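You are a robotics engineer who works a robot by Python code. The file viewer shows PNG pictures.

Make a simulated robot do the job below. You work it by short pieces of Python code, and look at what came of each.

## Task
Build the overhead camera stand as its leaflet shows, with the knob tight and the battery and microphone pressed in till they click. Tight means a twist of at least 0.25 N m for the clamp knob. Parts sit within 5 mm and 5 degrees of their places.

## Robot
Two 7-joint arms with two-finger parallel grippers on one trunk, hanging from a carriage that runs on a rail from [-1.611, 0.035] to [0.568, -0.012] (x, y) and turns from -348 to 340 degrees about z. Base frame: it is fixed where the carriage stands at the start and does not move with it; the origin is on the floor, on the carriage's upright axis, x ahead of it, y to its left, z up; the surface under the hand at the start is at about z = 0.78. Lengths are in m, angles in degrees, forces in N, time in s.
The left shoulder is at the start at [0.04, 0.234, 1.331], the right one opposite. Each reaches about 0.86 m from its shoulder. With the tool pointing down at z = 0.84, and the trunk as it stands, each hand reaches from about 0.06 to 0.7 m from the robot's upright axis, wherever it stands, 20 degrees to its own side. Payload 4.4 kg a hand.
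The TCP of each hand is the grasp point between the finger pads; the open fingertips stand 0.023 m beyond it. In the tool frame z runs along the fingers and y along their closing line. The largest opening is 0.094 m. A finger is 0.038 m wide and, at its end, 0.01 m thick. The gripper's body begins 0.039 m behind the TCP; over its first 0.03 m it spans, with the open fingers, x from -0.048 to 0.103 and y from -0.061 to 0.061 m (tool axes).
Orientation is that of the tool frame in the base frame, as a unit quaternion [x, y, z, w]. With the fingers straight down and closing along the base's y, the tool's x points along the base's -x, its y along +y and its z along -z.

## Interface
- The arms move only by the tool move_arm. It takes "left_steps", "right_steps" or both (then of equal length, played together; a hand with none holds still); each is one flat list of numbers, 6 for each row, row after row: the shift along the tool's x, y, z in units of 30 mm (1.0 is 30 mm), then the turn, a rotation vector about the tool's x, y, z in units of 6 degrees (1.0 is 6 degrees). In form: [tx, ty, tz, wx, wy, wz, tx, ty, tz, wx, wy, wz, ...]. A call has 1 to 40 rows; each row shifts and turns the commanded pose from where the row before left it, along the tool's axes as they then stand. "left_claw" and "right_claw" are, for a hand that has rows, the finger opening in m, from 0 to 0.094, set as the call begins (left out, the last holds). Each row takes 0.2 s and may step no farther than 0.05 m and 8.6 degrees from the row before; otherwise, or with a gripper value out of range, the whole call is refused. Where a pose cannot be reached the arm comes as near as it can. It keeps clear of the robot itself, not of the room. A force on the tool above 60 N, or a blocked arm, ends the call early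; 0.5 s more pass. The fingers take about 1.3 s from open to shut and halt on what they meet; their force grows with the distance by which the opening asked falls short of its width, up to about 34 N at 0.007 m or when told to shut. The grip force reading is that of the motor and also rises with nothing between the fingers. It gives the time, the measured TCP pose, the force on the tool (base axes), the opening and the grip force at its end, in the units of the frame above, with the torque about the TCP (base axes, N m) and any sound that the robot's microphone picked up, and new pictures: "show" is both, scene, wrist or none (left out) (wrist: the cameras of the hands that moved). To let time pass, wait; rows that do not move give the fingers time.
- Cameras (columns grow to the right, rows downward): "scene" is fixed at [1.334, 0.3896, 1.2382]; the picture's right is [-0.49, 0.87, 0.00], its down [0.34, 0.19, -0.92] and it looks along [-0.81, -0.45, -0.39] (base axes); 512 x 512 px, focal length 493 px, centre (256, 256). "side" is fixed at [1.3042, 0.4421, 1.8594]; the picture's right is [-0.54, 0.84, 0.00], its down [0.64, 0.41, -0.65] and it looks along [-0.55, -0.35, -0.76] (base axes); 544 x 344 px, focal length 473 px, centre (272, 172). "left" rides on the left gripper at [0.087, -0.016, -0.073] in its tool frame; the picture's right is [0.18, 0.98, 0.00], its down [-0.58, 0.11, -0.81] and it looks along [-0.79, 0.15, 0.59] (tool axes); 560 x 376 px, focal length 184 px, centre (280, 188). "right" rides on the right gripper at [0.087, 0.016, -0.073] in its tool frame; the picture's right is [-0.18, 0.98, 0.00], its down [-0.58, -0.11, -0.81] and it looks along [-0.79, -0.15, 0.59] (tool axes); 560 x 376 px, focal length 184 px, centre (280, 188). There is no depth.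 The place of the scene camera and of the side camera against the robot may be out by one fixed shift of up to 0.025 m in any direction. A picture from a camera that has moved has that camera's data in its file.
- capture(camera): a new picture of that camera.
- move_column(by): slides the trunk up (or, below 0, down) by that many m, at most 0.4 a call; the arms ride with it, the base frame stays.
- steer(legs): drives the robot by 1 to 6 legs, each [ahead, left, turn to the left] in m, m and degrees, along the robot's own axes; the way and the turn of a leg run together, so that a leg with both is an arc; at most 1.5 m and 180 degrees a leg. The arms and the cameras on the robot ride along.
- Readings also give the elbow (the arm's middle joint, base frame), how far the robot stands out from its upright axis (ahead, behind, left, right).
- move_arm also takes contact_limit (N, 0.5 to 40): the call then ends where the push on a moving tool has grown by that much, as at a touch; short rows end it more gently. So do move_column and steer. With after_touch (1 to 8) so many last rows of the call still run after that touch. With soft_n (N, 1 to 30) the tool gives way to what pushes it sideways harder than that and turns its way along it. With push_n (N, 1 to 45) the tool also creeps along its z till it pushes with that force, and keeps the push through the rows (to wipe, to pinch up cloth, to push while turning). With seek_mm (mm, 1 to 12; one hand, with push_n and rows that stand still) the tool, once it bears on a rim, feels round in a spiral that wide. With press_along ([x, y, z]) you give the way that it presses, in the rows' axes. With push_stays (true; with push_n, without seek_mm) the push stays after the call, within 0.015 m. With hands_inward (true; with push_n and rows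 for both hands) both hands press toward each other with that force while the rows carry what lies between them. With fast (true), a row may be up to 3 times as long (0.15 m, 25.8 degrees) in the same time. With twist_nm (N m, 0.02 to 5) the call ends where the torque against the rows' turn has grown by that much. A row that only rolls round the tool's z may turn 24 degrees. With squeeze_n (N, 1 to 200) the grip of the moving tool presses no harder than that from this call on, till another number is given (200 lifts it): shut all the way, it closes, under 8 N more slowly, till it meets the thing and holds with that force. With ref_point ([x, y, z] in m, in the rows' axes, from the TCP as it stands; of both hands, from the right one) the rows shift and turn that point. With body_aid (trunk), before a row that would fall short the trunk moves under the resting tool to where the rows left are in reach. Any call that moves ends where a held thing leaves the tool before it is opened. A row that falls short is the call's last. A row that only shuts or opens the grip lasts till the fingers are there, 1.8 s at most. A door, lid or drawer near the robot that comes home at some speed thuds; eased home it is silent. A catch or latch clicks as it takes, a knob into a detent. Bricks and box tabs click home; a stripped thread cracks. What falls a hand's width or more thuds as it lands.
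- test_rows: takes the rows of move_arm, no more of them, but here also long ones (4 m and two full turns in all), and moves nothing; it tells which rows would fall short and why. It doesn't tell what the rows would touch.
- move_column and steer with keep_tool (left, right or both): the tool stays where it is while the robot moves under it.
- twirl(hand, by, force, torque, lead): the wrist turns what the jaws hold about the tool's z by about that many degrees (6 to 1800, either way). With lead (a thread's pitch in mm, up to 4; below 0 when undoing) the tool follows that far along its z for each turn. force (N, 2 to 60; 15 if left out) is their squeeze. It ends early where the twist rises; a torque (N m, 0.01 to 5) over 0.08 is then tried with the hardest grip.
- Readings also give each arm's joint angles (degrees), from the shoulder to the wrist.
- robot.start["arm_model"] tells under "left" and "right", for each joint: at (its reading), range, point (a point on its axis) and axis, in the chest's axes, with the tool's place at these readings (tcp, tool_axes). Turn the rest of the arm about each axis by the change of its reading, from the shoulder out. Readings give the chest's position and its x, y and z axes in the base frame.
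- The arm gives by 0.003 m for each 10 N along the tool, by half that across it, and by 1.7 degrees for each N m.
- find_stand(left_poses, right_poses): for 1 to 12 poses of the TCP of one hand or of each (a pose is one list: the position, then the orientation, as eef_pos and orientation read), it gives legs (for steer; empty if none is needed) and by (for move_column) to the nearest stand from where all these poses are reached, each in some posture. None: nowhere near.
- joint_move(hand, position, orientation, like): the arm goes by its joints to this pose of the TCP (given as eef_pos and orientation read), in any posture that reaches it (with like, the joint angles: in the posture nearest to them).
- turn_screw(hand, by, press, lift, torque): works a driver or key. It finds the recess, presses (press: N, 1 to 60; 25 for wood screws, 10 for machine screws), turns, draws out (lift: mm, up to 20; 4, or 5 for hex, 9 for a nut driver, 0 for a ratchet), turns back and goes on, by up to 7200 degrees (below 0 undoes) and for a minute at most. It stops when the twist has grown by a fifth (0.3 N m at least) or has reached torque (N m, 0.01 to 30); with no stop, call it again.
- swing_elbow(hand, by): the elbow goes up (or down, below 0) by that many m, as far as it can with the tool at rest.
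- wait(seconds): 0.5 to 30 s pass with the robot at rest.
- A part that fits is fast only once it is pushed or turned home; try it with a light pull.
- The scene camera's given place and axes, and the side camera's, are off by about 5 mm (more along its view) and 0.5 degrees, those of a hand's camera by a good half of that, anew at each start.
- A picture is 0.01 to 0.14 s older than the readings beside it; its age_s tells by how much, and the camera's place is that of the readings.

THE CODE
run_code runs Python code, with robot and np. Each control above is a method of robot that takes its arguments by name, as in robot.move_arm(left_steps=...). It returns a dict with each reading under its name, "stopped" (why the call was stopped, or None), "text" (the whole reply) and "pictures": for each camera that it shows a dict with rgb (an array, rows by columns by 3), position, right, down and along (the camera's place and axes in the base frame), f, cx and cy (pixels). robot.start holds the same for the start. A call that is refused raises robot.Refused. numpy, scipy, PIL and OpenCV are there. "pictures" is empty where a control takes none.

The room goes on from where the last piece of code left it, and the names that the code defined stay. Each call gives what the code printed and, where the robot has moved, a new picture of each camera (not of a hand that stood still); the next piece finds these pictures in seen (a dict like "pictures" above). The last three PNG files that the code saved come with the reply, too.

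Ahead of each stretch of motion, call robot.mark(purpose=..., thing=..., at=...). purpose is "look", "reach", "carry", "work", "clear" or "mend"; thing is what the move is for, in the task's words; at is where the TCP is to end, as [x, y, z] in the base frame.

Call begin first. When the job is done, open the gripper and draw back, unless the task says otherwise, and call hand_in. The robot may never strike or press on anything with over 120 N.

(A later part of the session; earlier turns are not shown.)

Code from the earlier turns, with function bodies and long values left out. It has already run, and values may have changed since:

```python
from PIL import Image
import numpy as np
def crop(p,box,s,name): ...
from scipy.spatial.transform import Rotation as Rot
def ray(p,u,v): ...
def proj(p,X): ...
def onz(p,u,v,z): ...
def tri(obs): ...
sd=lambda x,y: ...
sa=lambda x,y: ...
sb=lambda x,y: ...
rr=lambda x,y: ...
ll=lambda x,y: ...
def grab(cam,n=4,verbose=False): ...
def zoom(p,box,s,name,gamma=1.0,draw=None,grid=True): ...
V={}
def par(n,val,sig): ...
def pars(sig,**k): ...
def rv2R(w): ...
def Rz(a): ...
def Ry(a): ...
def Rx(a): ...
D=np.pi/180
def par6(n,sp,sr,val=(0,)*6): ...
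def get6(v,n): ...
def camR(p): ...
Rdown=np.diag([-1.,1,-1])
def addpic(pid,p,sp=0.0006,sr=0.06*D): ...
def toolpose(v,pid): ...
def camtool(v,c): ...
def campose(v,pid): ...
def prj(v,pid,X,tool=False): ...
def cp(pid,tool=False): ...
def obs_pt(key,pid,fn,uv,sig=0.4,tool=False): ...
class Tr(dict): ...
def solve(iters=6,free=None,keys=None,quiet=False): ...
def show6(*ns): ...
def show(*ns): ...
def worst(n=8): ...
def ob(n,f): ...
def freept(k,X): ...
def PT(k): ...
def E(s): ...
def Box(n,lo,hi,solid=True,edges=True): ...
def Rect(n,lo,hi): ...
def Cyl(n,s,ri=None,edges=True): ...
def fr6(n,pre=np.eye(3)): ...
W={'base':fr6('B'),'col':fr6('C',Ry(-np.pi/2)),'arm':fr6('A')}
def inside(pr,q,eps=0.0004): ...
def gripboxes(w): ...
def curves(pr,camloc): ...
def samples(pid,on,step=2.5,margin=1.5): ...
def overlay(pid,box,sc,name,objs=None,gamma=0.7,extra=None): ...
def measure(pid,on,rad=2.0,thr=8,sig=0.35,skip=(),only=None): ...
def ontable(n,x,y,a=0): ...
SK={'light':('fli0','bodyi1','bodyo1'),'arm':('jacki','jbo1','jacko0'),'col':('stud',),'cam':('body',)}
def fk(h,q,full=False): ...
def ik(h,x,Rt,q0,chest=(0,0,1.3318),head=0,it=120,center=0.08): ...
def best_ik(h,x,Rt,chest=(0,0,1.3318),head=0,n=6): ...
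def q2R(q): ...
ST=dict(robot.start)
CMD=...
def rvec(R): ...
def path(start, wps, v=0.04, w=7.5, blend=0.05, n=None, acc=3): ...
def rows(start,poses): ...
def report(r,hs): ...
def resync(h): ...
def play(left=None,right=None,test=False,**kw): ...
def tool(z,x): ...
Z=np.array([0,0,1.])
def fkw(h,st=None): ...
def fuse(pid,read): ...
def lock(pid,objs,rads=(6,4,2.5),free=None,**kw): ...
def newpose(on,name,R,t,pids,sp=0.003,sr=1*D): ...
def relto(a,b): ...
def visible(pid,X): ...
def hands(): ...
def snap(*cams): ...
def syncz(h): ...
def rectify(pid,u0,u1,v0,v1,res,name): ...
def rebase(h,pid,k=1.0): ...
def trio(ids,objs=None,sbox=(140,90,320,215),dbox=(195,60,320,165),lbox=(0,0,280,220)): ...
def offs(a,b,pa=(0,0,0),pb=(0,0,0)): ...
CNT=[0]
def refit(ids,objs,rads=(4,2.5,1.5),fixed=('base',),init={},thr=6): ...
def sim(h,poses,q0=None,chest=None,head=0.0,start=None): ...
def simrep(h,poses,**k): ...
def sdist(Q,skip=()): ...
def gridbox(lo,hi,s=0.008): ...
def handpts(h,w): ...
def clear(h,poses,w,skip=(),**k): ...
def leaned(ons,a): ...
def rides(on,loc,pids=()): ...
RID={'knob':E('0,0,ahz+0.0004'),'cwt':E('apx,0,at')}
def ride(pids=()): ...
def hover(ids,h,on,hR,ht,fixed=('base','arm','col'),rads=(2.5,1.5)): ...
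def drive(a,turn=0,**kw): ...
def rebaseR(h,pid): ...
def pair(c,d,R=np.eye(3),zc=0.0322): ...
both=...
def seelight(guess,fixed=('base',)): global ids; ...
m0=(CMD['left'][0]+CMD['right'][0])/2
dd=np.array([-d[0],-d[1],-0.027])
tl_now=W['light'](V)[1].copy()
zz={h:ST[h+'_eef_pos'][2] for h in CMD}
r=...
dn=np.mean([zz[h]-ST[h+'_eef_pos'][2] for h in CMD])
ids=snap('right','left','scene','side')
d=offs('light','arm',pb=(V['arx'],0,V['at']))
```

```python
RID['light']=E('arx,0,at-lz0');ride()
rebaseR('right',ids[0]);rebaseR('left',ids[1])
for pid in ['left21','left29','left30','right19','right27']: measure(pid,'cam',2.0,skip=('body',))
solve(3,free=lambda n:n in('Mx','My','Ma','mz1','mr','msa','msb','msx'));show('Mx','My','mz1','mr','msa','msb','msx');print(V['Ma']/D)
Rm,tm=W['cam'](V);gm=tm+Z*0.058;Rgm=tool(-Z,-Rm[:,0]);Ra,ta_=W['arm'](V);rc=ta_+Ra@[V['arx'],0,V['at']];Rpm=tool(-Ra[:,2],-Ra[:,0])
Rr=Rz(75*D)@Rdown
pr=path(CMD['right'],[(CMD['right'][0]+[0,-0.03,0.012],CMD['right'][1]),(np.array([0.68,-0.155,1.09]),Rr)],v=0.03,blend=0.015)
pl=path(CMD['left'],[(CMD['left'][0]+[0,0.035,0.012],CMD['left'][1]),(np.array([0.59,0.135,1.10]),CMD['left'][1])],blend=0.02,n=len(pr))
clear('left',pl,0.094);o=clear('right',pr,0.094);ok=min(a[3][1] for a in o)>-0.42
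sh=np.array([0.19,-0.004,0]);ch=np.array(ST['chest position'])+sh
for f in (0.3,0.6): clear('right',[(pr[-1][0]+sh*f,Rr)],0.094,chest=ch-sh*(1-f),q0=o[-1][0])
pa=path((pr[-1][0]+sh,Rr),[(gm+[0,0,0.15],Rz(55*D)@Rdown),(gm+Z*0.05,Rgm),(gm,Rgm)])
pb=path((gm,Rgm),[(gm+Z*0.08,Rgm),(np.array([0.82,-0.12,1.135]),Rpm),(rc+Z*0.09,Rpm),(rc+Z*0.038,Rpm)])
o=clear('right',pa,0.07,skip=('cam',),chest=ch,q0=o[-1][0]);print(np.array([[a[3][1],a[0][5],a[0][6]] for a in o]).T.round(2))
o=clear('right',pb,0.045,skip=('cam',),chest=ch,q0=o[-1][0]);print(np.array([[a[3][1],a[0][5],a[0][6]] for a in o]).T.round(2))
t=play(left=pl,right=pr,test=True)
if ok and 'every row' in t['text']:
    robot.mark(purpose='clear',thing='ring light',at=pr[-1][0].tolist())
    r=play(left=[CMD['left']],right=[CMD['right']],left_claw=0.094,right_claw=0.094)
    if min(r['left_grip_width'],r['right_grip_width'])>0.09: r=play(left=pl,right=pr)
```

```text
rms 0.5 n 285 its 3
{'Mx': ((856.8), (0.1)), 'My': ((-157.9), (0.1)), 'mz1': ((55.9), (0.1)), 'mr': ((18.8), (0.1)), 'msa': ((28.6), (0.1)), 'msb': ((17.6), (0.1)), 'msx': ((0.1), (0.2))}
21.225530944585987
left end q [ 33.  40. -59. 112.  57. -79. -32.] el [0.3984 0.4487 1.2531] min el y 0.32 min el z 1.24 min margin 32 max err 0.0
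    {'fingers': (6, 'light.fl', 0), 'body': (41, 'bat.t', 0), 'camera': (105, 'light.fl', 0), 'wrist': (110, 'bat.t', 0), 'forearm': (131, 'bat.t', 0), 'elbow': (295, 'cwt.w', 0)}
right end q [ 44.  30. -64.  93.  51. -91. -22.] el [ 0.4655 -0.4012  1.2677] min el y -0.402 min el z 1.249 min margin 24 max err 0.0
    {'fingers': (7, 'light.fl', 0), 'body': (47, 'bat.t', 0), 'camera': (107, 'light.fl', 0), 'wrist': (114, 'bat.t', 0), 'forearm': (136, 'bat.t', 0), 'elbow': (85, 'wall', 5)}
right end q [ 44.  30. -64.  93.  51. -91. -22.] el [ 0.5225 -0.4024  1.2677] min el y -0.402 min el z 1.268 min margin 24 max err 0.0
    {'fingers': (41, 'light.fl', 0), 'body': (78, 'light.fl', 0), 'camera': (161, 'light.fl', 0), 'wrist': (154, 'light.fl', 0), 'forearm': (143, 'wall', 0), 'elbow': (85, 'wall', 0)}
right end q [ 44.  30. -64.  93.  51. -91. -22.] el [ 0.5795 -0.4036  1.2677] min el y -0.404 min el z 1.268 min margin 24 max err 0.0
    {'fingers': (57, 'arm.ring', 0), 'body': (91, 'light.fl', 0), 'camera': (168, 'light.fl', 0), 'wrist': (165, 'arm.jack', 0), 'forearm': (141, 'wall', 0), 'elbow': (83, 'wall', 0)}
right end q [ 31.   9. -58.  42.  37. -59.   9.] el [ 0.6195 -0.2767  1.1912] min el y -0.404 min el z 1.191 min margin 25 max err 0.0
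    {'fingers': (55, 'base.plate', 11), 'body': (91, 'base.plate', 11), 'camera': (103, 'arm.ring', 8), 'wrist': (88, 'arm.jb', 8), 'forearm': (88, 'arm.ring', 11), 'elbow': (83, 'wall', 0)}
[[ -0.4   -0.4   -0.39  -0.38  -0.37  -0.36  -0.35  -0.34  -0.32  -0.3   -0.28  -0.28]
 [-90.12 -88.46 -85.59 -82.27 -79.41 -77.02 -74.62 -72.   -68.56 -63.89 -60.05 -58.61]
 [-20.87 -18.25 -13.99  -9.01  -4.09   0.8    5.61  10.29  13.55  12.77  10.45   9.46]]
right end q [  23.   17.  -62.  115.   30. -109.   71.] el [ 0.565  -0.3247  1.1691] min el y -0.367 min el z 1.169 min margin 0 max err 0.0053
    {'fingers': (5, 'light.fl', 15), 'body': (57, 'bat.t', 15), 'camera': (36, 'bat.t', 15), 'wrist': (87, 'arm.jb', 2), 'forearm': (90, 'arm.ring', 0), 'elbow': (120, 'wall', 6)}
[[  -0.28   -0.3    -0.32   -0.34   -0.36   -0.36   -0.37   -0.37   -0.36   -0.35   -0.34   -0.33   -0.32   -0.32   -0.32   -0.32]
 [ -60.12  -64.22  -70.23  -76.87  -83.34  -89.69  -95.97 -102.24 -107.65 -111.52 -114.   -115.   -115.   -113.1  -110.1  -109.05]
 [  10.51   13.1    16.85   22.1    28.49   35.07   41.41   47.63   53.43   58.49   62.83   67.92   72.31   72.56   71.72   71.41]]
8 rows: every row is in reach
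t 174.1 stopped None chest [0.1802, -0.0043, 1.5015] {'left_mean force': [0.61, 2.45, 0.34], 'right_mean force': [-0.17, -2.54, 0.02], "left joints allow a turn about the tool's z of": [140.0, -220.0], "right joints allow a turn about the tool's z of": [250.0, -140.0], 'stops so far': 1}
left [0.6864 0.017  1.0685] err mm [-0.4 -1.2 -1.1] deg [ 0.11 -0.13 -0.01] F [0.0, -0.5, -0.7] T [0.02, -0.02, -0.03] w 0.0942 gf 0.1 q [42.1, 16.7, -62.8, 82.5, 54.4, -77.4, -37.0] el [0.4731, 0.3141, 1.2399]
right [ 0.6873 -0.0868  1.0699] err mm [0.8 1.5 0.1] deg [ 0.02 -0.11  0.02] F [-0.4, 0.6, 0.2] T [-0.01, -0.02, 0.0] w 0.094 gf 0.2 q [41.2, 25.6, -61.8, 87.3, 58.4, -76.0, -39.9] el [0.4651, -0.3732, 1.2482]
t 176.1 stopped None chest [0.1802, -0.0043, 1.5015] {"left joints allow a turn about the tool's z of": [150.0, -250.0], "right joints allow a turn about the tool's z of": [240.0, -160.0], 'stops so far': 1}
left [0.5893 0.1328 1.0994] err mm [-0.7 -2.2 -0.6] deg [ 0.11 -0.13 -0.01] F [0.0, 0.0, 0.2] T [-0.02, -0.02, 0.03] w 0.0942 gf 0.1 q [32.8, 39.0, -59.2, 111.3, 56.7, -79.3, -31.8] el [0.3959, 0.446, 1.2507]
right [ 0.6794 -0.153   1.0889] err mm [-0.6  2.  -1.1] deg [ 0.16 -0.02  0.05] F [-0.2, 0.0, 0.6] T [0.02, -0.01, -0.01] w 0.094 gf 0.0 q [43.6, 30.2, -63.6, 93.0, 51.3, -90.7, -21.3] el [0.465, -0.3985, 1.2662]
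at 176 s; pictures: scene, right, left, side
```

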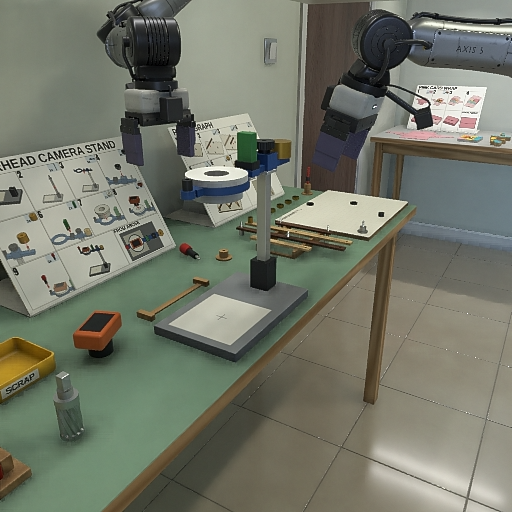

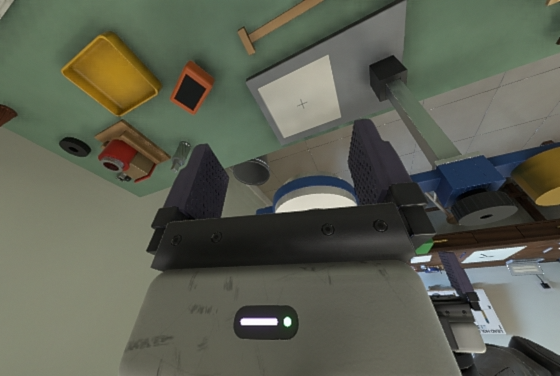

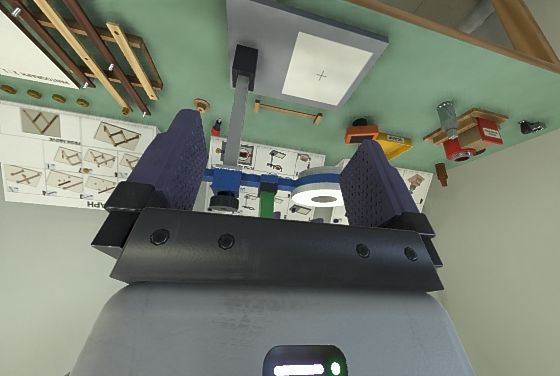

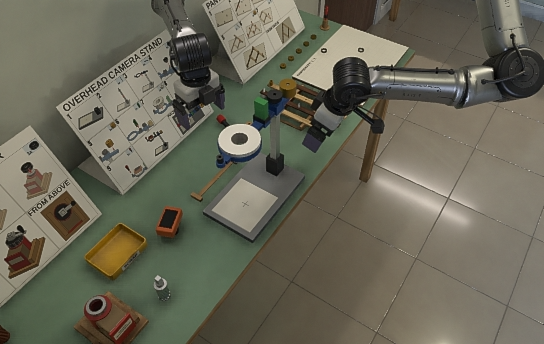

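```python
robot.mark(purpose='reach',thing='camera',at=gm.tolist())
r=drive(0.19)
if not r['stopped']:
    pa=path(CMD['right'],[(gm+[0,0,0.15],Rz(55*D)@Rdown),(gm+Z*0.045,Rgm)])
    o=clear('right',pa+[(gm,Rgm)],0.07,skip=('cam',),head=ST['robot x, y, heading'][2])
    t=play(right=pa+[(gm,Rgm)],test=True)
    if 'every row' in t['text']:
        r=play(right=pa,right_claw=0.068)
        ids=snap('right','left','scene','side')
        lock(ids[0],['cam'],(6,3,1.5));print(toolpose(V,ids[0])[1]-CMD['right'][0])
        overlay(ids[0],(150,30,420,230),5,'a.png');overlay(ids[1],(0,0,460,240),3.2,'b.png');overlay(ids[2],(55,270,145,370),10,'c.png')
```

```text
[ 0.1808 -0.0052  0.5   ] [ 0.3705 -0.0099  0.1   ]
t 178.0 stopped None chest [0.3698, -0.0077, 1.503] {'stops so far': 1}
left [0.7783 0.1304 1.0986] err mm [-2.4  3.  -1.4] deg [ 0.18 -0.07  0.22] F [-0.2, -0.1, 0.3] T [0.02, -0.02, 0.02] w 0.0942 gf 0.1 q [32.8, 39.0, -59.2, 111.3, 56.8, -79.3, -31.8] el [0.5877, 0.4405, 1.2516]
right [ 0.869  -0.1563  1.0889] err mm [ 0.4  6.9 -1.1] deg [ 0.07 -0.09  0.29] F [-0.8, 0.2, -0.3] T [0.0, -0.03, -0.01] w 0.094 gf 0.1 q [43.5, 30.3, -63.6, 93.2, 51.2, -90.6, -21.3] el [0.6554, -0.4047, 1.2667]
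right end q [ 31.   9. -57.  41.  37. -58.   9.] el [ 0.6196 -0.2746  1.1927] min el y -0.407 min el z 1.193 min margin 25 max err 0.0
    {'fingers': (55, 'base.plate', 11), 'body': (91, 'base.plate', 11), 'camera': (102, 'arm.ring', 10), 'wrist': (88, 'arm.jb', 9), 'forearm': (88, 'arm.ring', 11), 'elbow': (80, 'wall', 0)}
12 rows: every row is in reach
t 180.5 stopped None chest [0.3696, -0.0076, 1.5018] {"right joints allow a turn about the tool's z of": [190.0, -200.0], 'stops so far': 1}
right [ 0.8588 -0.1515  0.8817] err mm [ 2.   6.4 -1.6] deg [0.23 0.04 0.45] F [0.1, -1.3, 0.3] T [-0.02, -0.04, 0.0] w 0.0679 gf 0.0 q [29.8, 14.5, -56.5, 57.2, 35.4, -67.7, 14.4] el [0.6078, -0.311, 1.1894]
right33 cam-derived tcp - cmd [-0.4  7.5  0.1] [ 0.27 -0.09  0.48]
left33 cam-derived tcp - cmd [-0.4  1.7 -0.3] [ 0.08 -0.07  0.3 ]
[ 0.0006  0.0073 -0.0018]
at 181 s; pictures: scene, right, left, side, a.png, b.png, c.png
```

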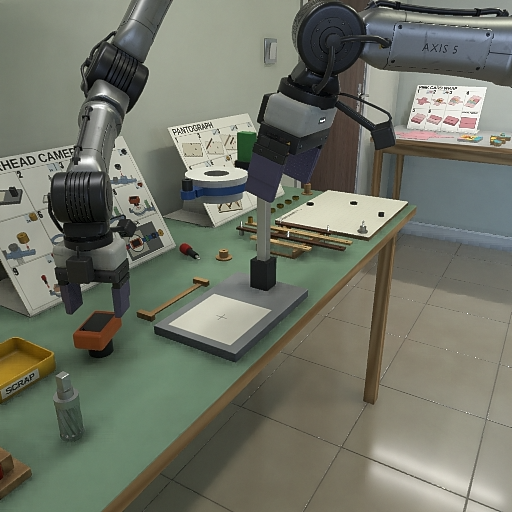

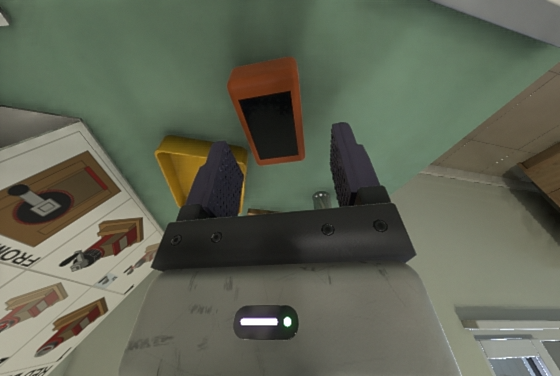

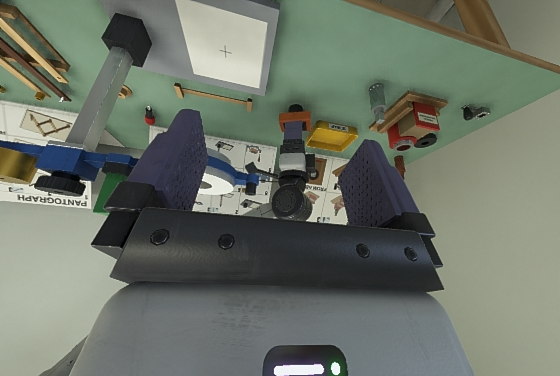

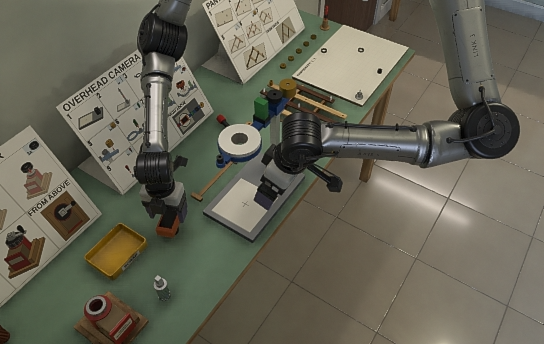

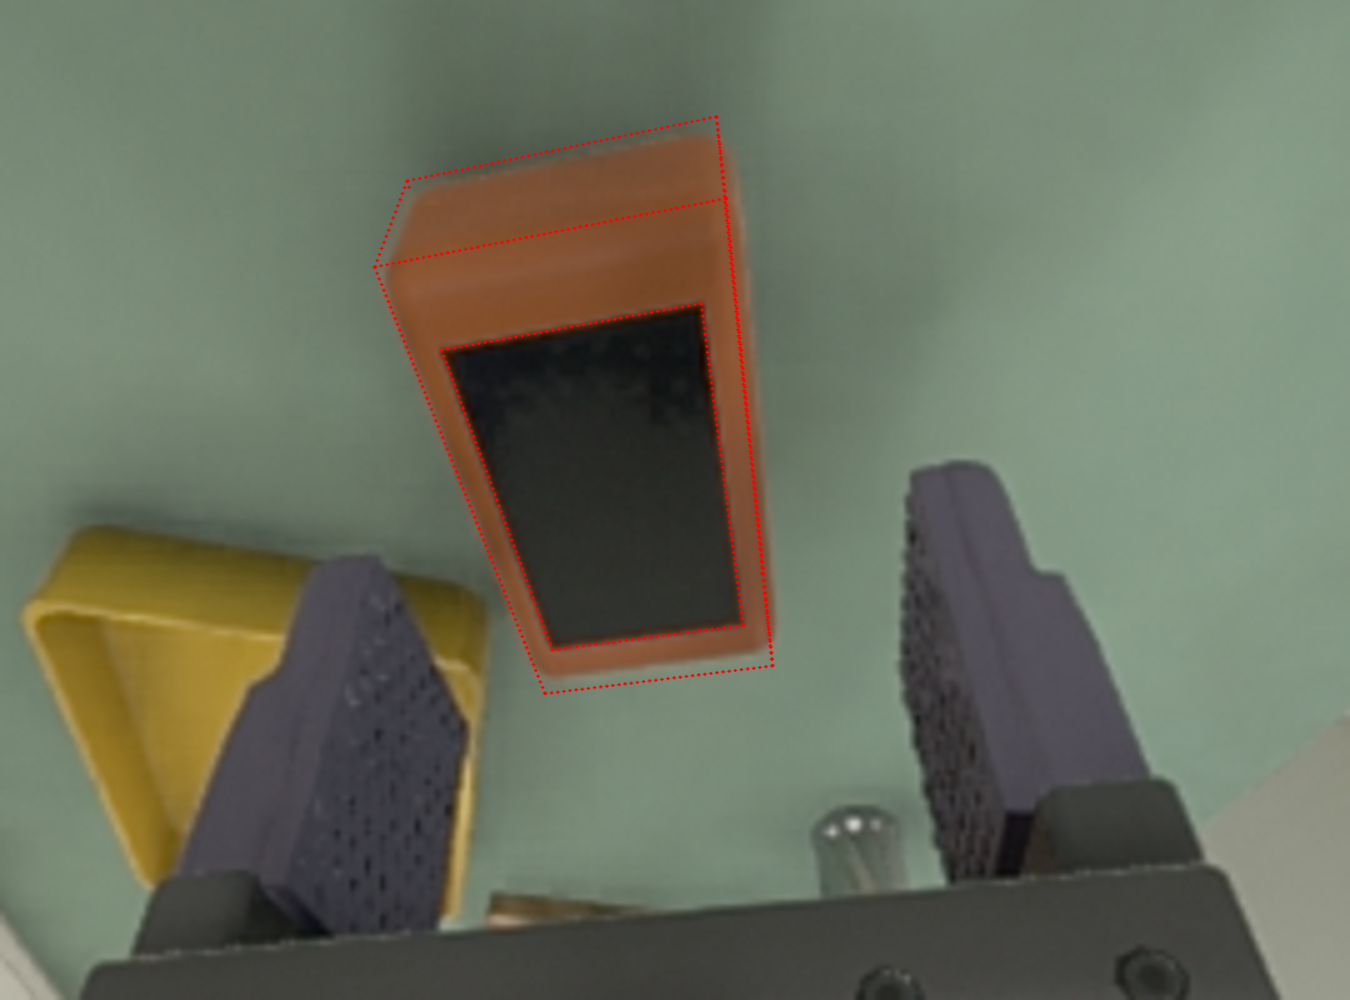

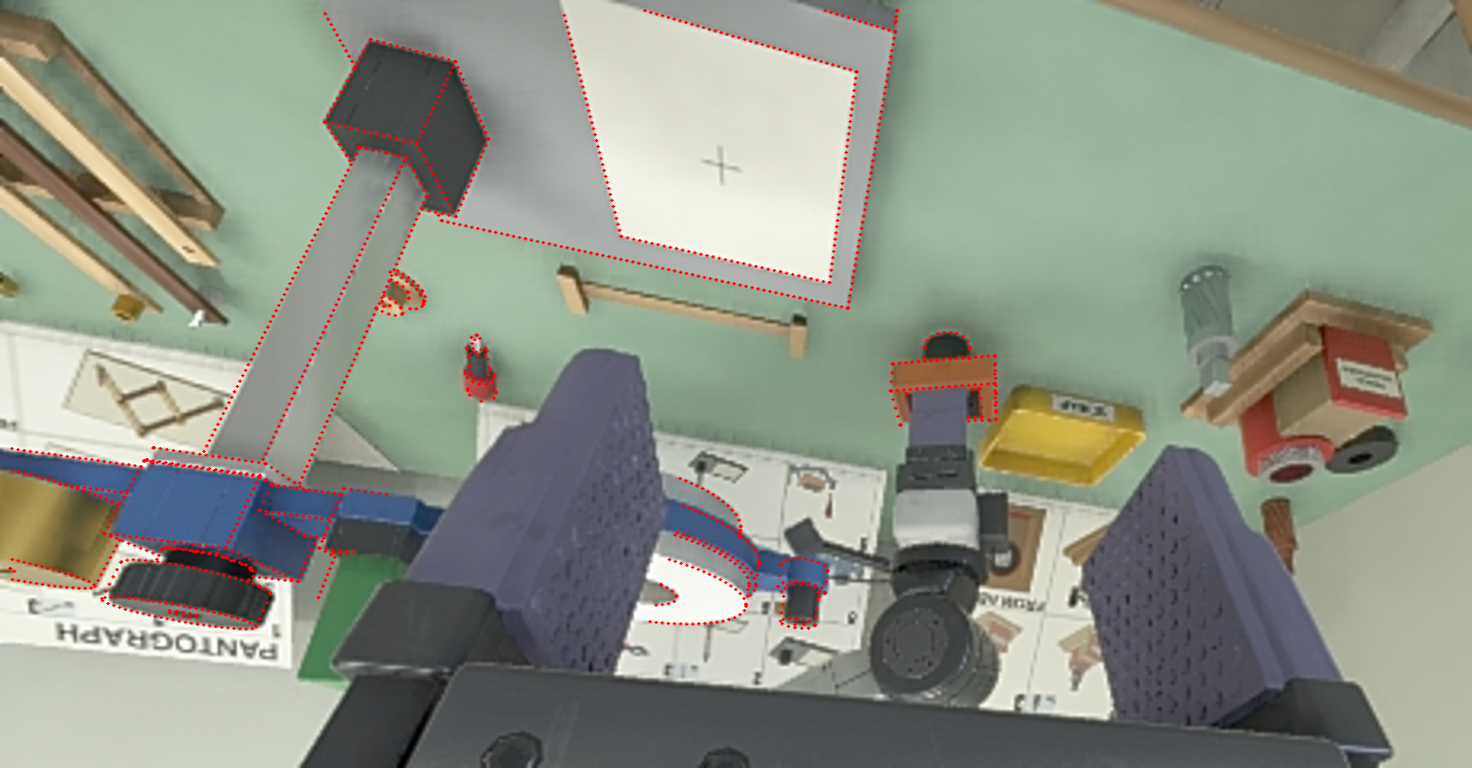

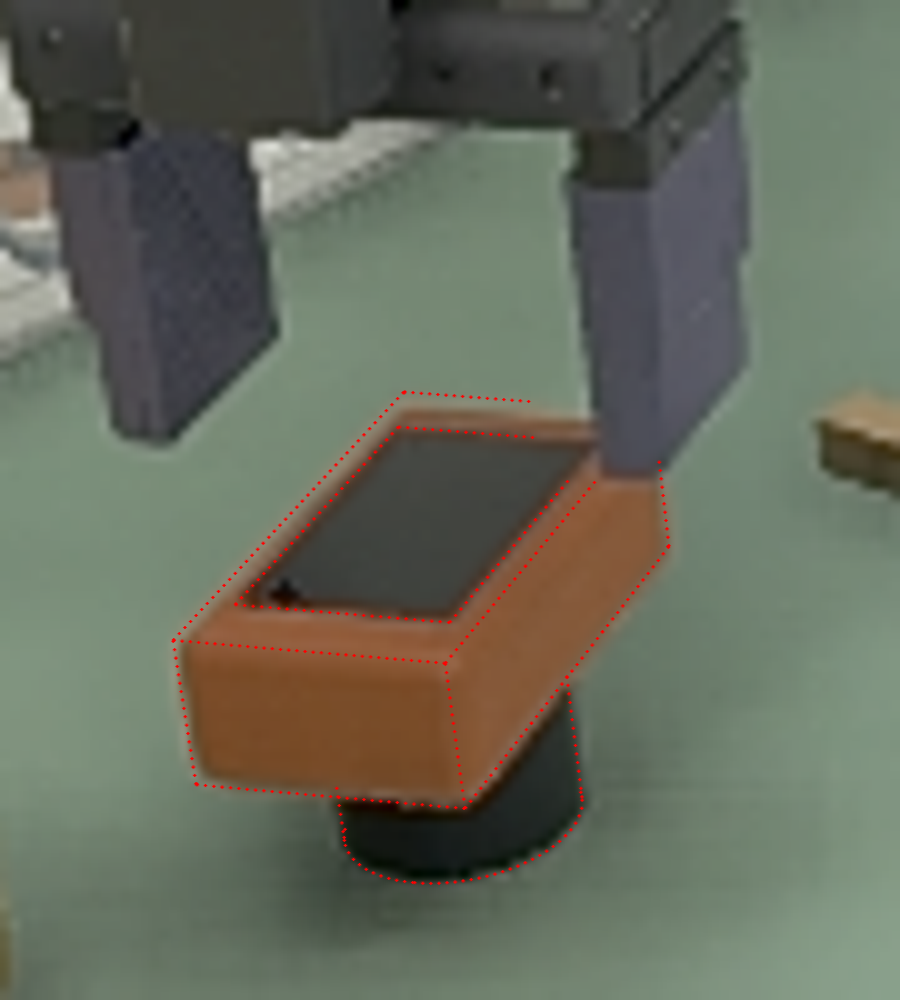

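```python
lock(ids[1],['base'],(3,2,1.5));measure(ids[1],'cam',1.5,only=('lens',))
solve(3,free=lambda n:n in('Mx','My','Ma','mz1','mr','msa','msb','msx') or n.startswith('n'+ids[0]));show('Mx','My','mz1','mr','msa','msb','msx');print(V['Ma']/D)
rebaseR('right',ids[0]);rebaseR('left',ids[1])
Rm,tm=W['cam'](V);gm=tm+Z*0.0585;Rgm=tool(-Z,-Rm[:,0])
r=play(right=path(CMD['right'],[(gm+Z*0.025,Rgm),(gm,Rgm)],v=0.022,blend=0.01))
assert not r['stopped']
r=play(right=[CMD['right']],right_claw=0.0)
ids=snap('right');lock(ids[0],['cam'],(6,3,1.5));Rt,pt=toolpose(V,ids[0]);hm=Rt.T@(tm-pt);hRm=Rt.T@Rm;print(hm,hRm,pt-CMD['right'][0])
Ra,ta_=W['arm'](V);top=ta_+Ra@[V['arx'],0,V['at']+V['lz1']-V['lz0']];Rpm=tool(-Ra[:,2],-Ra[:,0]);hov=top+Z*0.005-Rpm@(hm*[1,0,1])
ps=path(CMD['right'],[(gm+Z*0.07,Rgm),(np.array([0.775,-0.16,1.132]),Rz(8*D)@Rpm),(hov+Z*0.008,Rpm),(hov,Rpm)],v=0.036)
o=clear('right',ps,0.046,skip=('cam',));print(np.array([[a[3][1],a[0][5],a[0][6]] for a in o]).T.round(2))
cpts=np.vstack([gridbox([-.04,-.023,.03],[.04,.023,.056]),gridbox([-.019,-.019,0],[.019,.019,.03])])
print('part clearance',np.round([sdist((cpts@hRm.T+hm)@R.T+p,('cam',))[0].min() for p,R in ps],3))
t=play(right=ps,test=True)
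```

```text
rms 0.45 n 380 its 2
{'Mx': ((856.8), (0.1)), 'My': ((-157.9), (0.1)), 'mz1': ((55.9), (0.1)), 'mr': ((18.7), (0.1)), 'msa': ((28.6), (0.1)), 'msb': ((17.6), (0.1)), 'msx': ((0.1), (0.2))}
21.158187908642997
t 182.0 stopped None chest [0.3696, -0.0076, 1.5018] {"right joints allow a turn about the tool's z of": [190.0, -190.0], 'stops so far': 1}
right [ 0.8568 -0.1594  0.8397] err mm [-0.  -1.5  0.9] deg [-0.3  -0.29  0.16] F [0.0, -0.1, -0.5] T [0.02, -0.04, 0.02] w 0.0679 gf 0.0 q [30.5, 10.0, -56.2, 43.4, 35.5, -59.3, 9.8] el [0.6156, -0.2793, 1.1906]
t 183.2 stopped None chest [0.3696, -0.0076, 1.5017] {'left_mean force': [0.2, -0.08, -0.14], 'right_mean force': [-0.06, 0.04, 0.09], "right joints allow a turn about the tool's z of": [190.0, -190.0], 'stops so far': 1}
right [ 0.8567 -0.159   0.8396] err mm [-0.1 -1.1  0.8] deg [-0.18 -0.27 -0.31] F [-0.2, 0.9, 0.1] T [0.0, 0.03, 0.03] w 0.0476 gf 33.5 q [30.4, 9.9, -56.1, 43.3, 35.4, -59.3, 10.1] el [0.6156, -0.2793, 1.1906]
right34 cam-derived tcp - cmd [-0.4 -0.6  2.5] [-0.31 -0.3  -0.31]
[-0.0006  0.0001  0.0588] [[-1.      0.0039 -0.0036]
 [ 0.0039  1.     -0.0058]
 [ 0.0035 -0.0058 -1.    ]] [-0.0009 -0.0001  0.0003]
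right end q [  24.   16.  -60.  119.   32. -115.   73.] el [ 0.5748 -0.3182  1.1729] min el y -0.403 min el z 1.173 min margin 0 max err 0.0072
    {'fingers': (41, 'light.fl', 16), 'body': (72, 'arm.ring', 6), 'camera': (68, 'light.fl', 6), 'wrist': (87, 'arm.jb', 2), 'forearm': (89, 'arm.ring', 0), 'elbow': (84, 'wall', 9)}
[[  -0.28   -0.3    -0.32   -0.34   -0.36   -0.37   -0.38   -0.39   -0.4    -0.4    -0.4    -0.38   -0.36   -0.34   -0.32   -0.32   -0.32]
 [ -60.29  -63.89  -69.22  -75.04  -80.52  -85.76  -90.83  -95.83 -100.82 -105.55 -109.39 -112.23 -114.28 -115.   -115.   -115.   -114.82]
 [   9.68   11.9    15.16   19.23   23.73   28.41   32.85   37.18   41.47   45.86   50.48   55.22   59.87   65.19   70.42   73.13   73.02]]
part clearance [0.056 0.063 0.075 0.09  0.111 0.112 0.092 0.082 0.075 0.071 0.061 0.036 0.014 0.013 0.013 0.01  0.005]
17 rows: every row is in reach
at 183 s; pictures: scene, right, side
```

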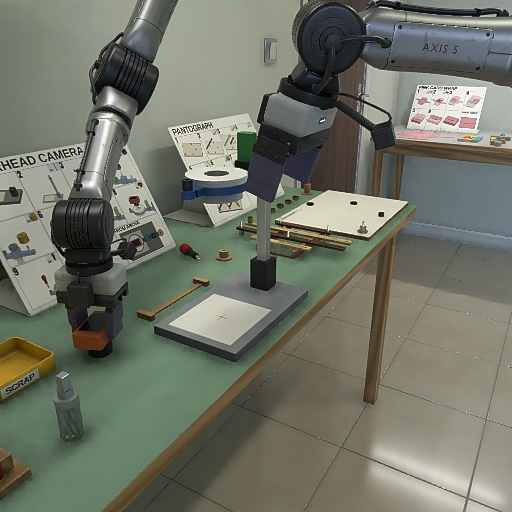

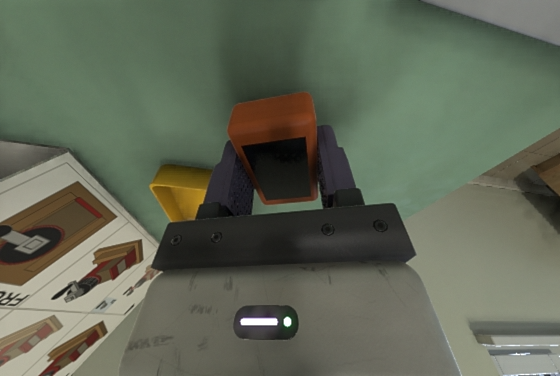

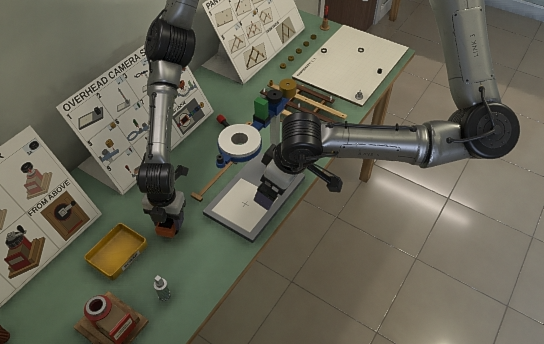

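```python
mp=['right10','right15','left15','left19','scene0','side0','right9','left23']
lock('right9',['base'],(3,2,1.5))
SK['mic']=('heado',)
for rad in (2.5,1.5,1.2):
    for pid in mp: measure(pid,'mic',rad,skip=SK['mic'])
    solve(4,free=lambda n:n[0] in 'Uu',quiet=True)
show('Ux','Uy','Uz','ur0','uz0','ur1','uz1','ur2','uz2');print(V['Ua']/D,V['Ue']/D)
ims=[]
for pid in mp:
    c=prj(V,pid,W['mic'](V)[1]+W['mic'](V)[0][:,2]*0.034).astype(int);ims.append(overlay(pid,(c[0]-40,c[1]-30,c[0]+40,c[1]+30),6,None,objs=['mic']))
ims.append(ims[0]*0);Image.fromarray(np.vstack([np.hstack(ims[i:i+3]) for i in (0,3,6)])).save('a.png')
Ru,tu=W['mic'](V);ua=Ru[:,2];Rgu=tool(-Z,ua);gu=tu+ua*0.056;gu[2]=V['tz']+0.026
jack=ta_+Ra@[V['ajx'],0,V['ajz']]
for back in (0,0.1,0.17):
    print('=== back',back);sh=np.array([-back,0.0216*back,0]);ch=np.array(ST['chest position'])+sh
    q0=ST['right_joint angles'];s0=CMD['right']
    if back:
        p1=path(s0,[(np.array([0.857,-0.125,1.13]),Rpm)]);q0=sim('right',p1)[-1][0];p2=path((p1[-1][0]+sh,Rpm),[(hov,Rpm),(hov-Z*0.035,Rpm)])
    else: p2=ps+[(hov-Z*0.035,Rpm)]
    o=clear('right',p2,0.048,skip=('cam',),chest=ch,q0=q0)
    p3=path(p2[-1],[(hov,Rpm),(np.array([0.68,-0.14,1.11]),Rpm),(np.array([0.56,-0.22,0.90]),Rz(30*D)@Rpm),(gu+Z*0.05,Rgu),(gu,Rgu)])
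    o=clear('right',p3,0.045,skip=('cam','mic'),chest=ch,q0=o[-1][0]);print(np.array([[a[3][1],a[0][5],a[0][6]] for a in o[::2]]).T.round(2))
    Rup=Rot.align_vectors([Z],[ua])[0].as_matrix()@Rgu;hu=Rgu.T@(tu-gu);hv=jack+Z*0.005-Rup@hu
    p4=path((gu,Rgu),[(gu+Z*0.04,Rgu),(np.array([0.70,-0.15,1.05]),Rgu@rv2R(rvec(Rgu.T@Rup)*0.7)),(hv+Z*0.015,Rup),(hv,Rup)])
    o=clear('right',p4,0.023,skip=('cam','mic'),chest=ch,q0=o[-1][0]);print(np.array([[a[3][1],a[0][5],a[0][6]] for a in o[::2]]).T.round(2))
print(Rup)
```

```text
{'Ux': ((462.8), (0.1)), 'Uy': ((-241.7), (0.2)), 'Uz': ((786.1), (0.2)), 'ur0': ((2.3), (0.1)), 'uz0': ((13.6), (0.2)), 'ur1': ((7.9), (0.1)), 'uz1': ((43.3), (0.2)), 'ur2': ((12.1), (0.1)), 'uz2': ((68.3), (5.0))}
-107.85254210080325 7.448582301465814
=== back 0
right end q [  23.   17.  -62.  115.   30. -109.   71.] el [ 0.5641 -0.3243  1.1692] min el y -0.403 min el z 1.169 min margin 0 max err 0.0072
    {'fingers': (6, 'light.fl', 17), 'body': (57, 'bat.t', 17), 'camera': (37, 'bat.t', 17), 'wrist': (87, 'arm.jb', 2), 'forearm': (89, 'arm.ring', 0), 'elbow': (84, 'wall', 9)}
right end q [  2.  47. -87.  91.   6. -44.  12.] el [ 0.4212 -0.4958  1.2249] min el y -0.518 min el z 1.17 min margin 1 max err 0.0
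    {'fingers': (12, 'light.fl', 0), 'body': (36, 'leaflet', 20), 'camera': (1, 'leaflet', 20), 'wrist': (76, 'leaflet', 20), 'forearm': (24, 'wall', 17), 'elbow': (-31, 'wall', 17)}
[[  -0.32   -0.34   -0.41   -0.45   -0.47   -0.48   -0.49   -0.51   -0.52   -0.51   -0.5 ]
 [-110.19 -113.88 -108.31  -97.39  -85.16  -73.25  -64.44  -58.63  -53.08  -46.94  -43.79]
 [  71.62   72.1    67.73   59.88   51.36   43.47   35.01   25.79   17.12   12.17   11.81]]
right end q [  75.  -23. -147.   53.  117. -115.    1.] el [ 0.7294 -0.08    1.3892] min el y -0.514 min el z 1.199 min margin 0 max err 0.0557
    {'fingers': (5, 'light.fl', 11), 'body': (-6, 'arm.ring', 10), 'camera': (1, 'leaflet', 0), 'wrist': (0, 'light.fl', 8), 'forearm': (30, 'wall', 2), 'elbow': (-27, 'wall', 2)}
[[  -0.5    -0.51   -0.49   -0.45   -0.4    -0.33   -0.23   -0.12   -0.08]
 [ -44.63  -55.03  -79.77 -101.98 -115.   -115.   -115.   -115.   -115.  ]
 [  11.89   10.77    7.2     5.66    7.98   19.1    19.18   10.1     1.26]]
=== back 0.1
right end q [  28.   12.  -53.  100.   31. -107.   59.] el [ 0.5027 -0.2937  1.1839] min el y -0.343 min el z 1.184 min margin 4 max err 0.0
    {'fingers': (6, 'light.fl', 6), 'body': (57, 'bat.t', 6), 'camera': (37, 'bat.t', 6), 'wrist': (106, 'bat.t', 6), 'forearm': (91, 'bat.t', 6), 'elbow': (144, 'wall', 0)}
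right end q [  5.  45. -76.  87.  21. -46.  -8.] el [ 0.3428 -0.4816  1.216 ] min el y -0.504 min el z 1.185 min margin 4 max err 0.0
    {'fingers': (12, 'light.fl', 0), 'body': (36, 'leaflet', 20), 'camera': (1, 'leaflet', 20), 'wrist': (76, 'leaflet', 20), 'forearm': (36, 'wall', 17), 'elbow': (-17, 'wall', 17)}
[[  -0.29   -0.31   -0.37   -0.41   -0.43   -0.45   -0.46   -0.48   -0.5    -0.5    -0.48]
 [-107.44 -111.26 -107.85  -98.9   -87.81  -76.44  -67.77  -61.75  -55.67  -49.06  -45.86]
 [  59.31   59.55   55.1    47.35   38.52   29.77   20.22    9.98    0.01   -6.64   -7.91]]
right end q [  64.  -23. -145.   20.   87. -115.  -28.] el [ 0.579  -0.0779  1.2959] min el y -0.499 min el z 1.202 min margin 0 max err 0.1117
    {'fingers': (5, 'light.fl', 11), 'body': (-6, 'arm.ring', 10), 'camera': (1, 'leaflet', 0), 'wrist': (0, 'light.fl', 8), 'forearm': (37, 'light.fl', 9), 'elbow': (-12, 'wall', 2)}
[[  -0.49   -0.5    -0.47   -0.42   -0.37   -0.31   -0.21   -0.09   -0.08]
 [ -46.71  -57.18  -81.27 -101.87 -115.   -115.   -115.   -115.   -115.  ]
 [  -7.59   -6.06   -6.22   -6.96   -7.13   -0.59   -1.53  -16.3   -28.73]]
=== back 0.17
right end q [  35.    9.  -51.   86.   33. -102.   53.] el [ 0.4711 -0.2734  1.2078] min el y -0.34 min el z 1.208 min margin 7 max err 0.0
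    {'fingers': (6, 'light.fl', 6), 'body': (57, 'bat.t', 6), 'camera': (37, 'bat.t', 6), 'wrist': (106, 'bat.t', 6), 'forearm': (93, 'bat.t', 6), 'elbow': (147, 'wall', 0)}
right end q [ 10.  42. -72.  81.  30. -47. -18.] el [ 0.3027 -0.4644  1.2083] min el y -0.488 min el z 1.194 min margin 8 max err 0.0
    {'fingers': (12, 'light.fl', 0), 'body': (36, 'leaflet', 20), 'camera': (1, 'leaflet', 20), 'wrist': (76, 'leaflet', 20), 'forearm': (50, 'wall', 17), 'elbow': (-1, 'wall', 17)}
[[  -0.27   -0.29   -0.35   -0.39   -0.41   -0.42   -0.44   -0.46   -0.48   -0.48   -0.46]
 [-103.05 -106.91 -104.69  -97.18  -87.3   -76.81  -68.78  -63.24  -57.4   -50.75  -47.46]
 [  52.78   53.     48.63   40.99   32.07   22.91   12.79    1.93   -8.79  -16.38  -18.15]]
right end q [  62.  -23. -122.    2.   56. -113.  -45.] el [ 0.5526 -0.1026  1.3444] min el y -0.482 min el z 1.21 min margin 0 max err 0.1156
    {'fingers': (5, 'light.fl', 11), 'body': (-6, 'arm.ring', 10), 'camera': (1, 'leaflet', 0), 'wrist': (0, 'light.fl', 8), 'forearm': (36, 'bat.t', 9), 'elbow': (5, 'wall', 2)}
[[  -0.47   -0.48   -0.45   -0.4    -0.34   -0.27   -0.16   -0.1    -0.1 ]
 [ -48.34  -58.57  -81.02  -99.63 -113.63 -115.   -115.   -113.32 -112.68]
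 [ -17.69  -14.79  -13.26  -13.7   -16.25  -17.55  -24.51  -42.01  -44.46]]
[[-0.0397 -0.9518 -0.304 ]
 [-0.1234  0.3066 -0.9438]
 [ 0.9916 -0.     -0.1296]]
at 183 s; pictures: a.png
```

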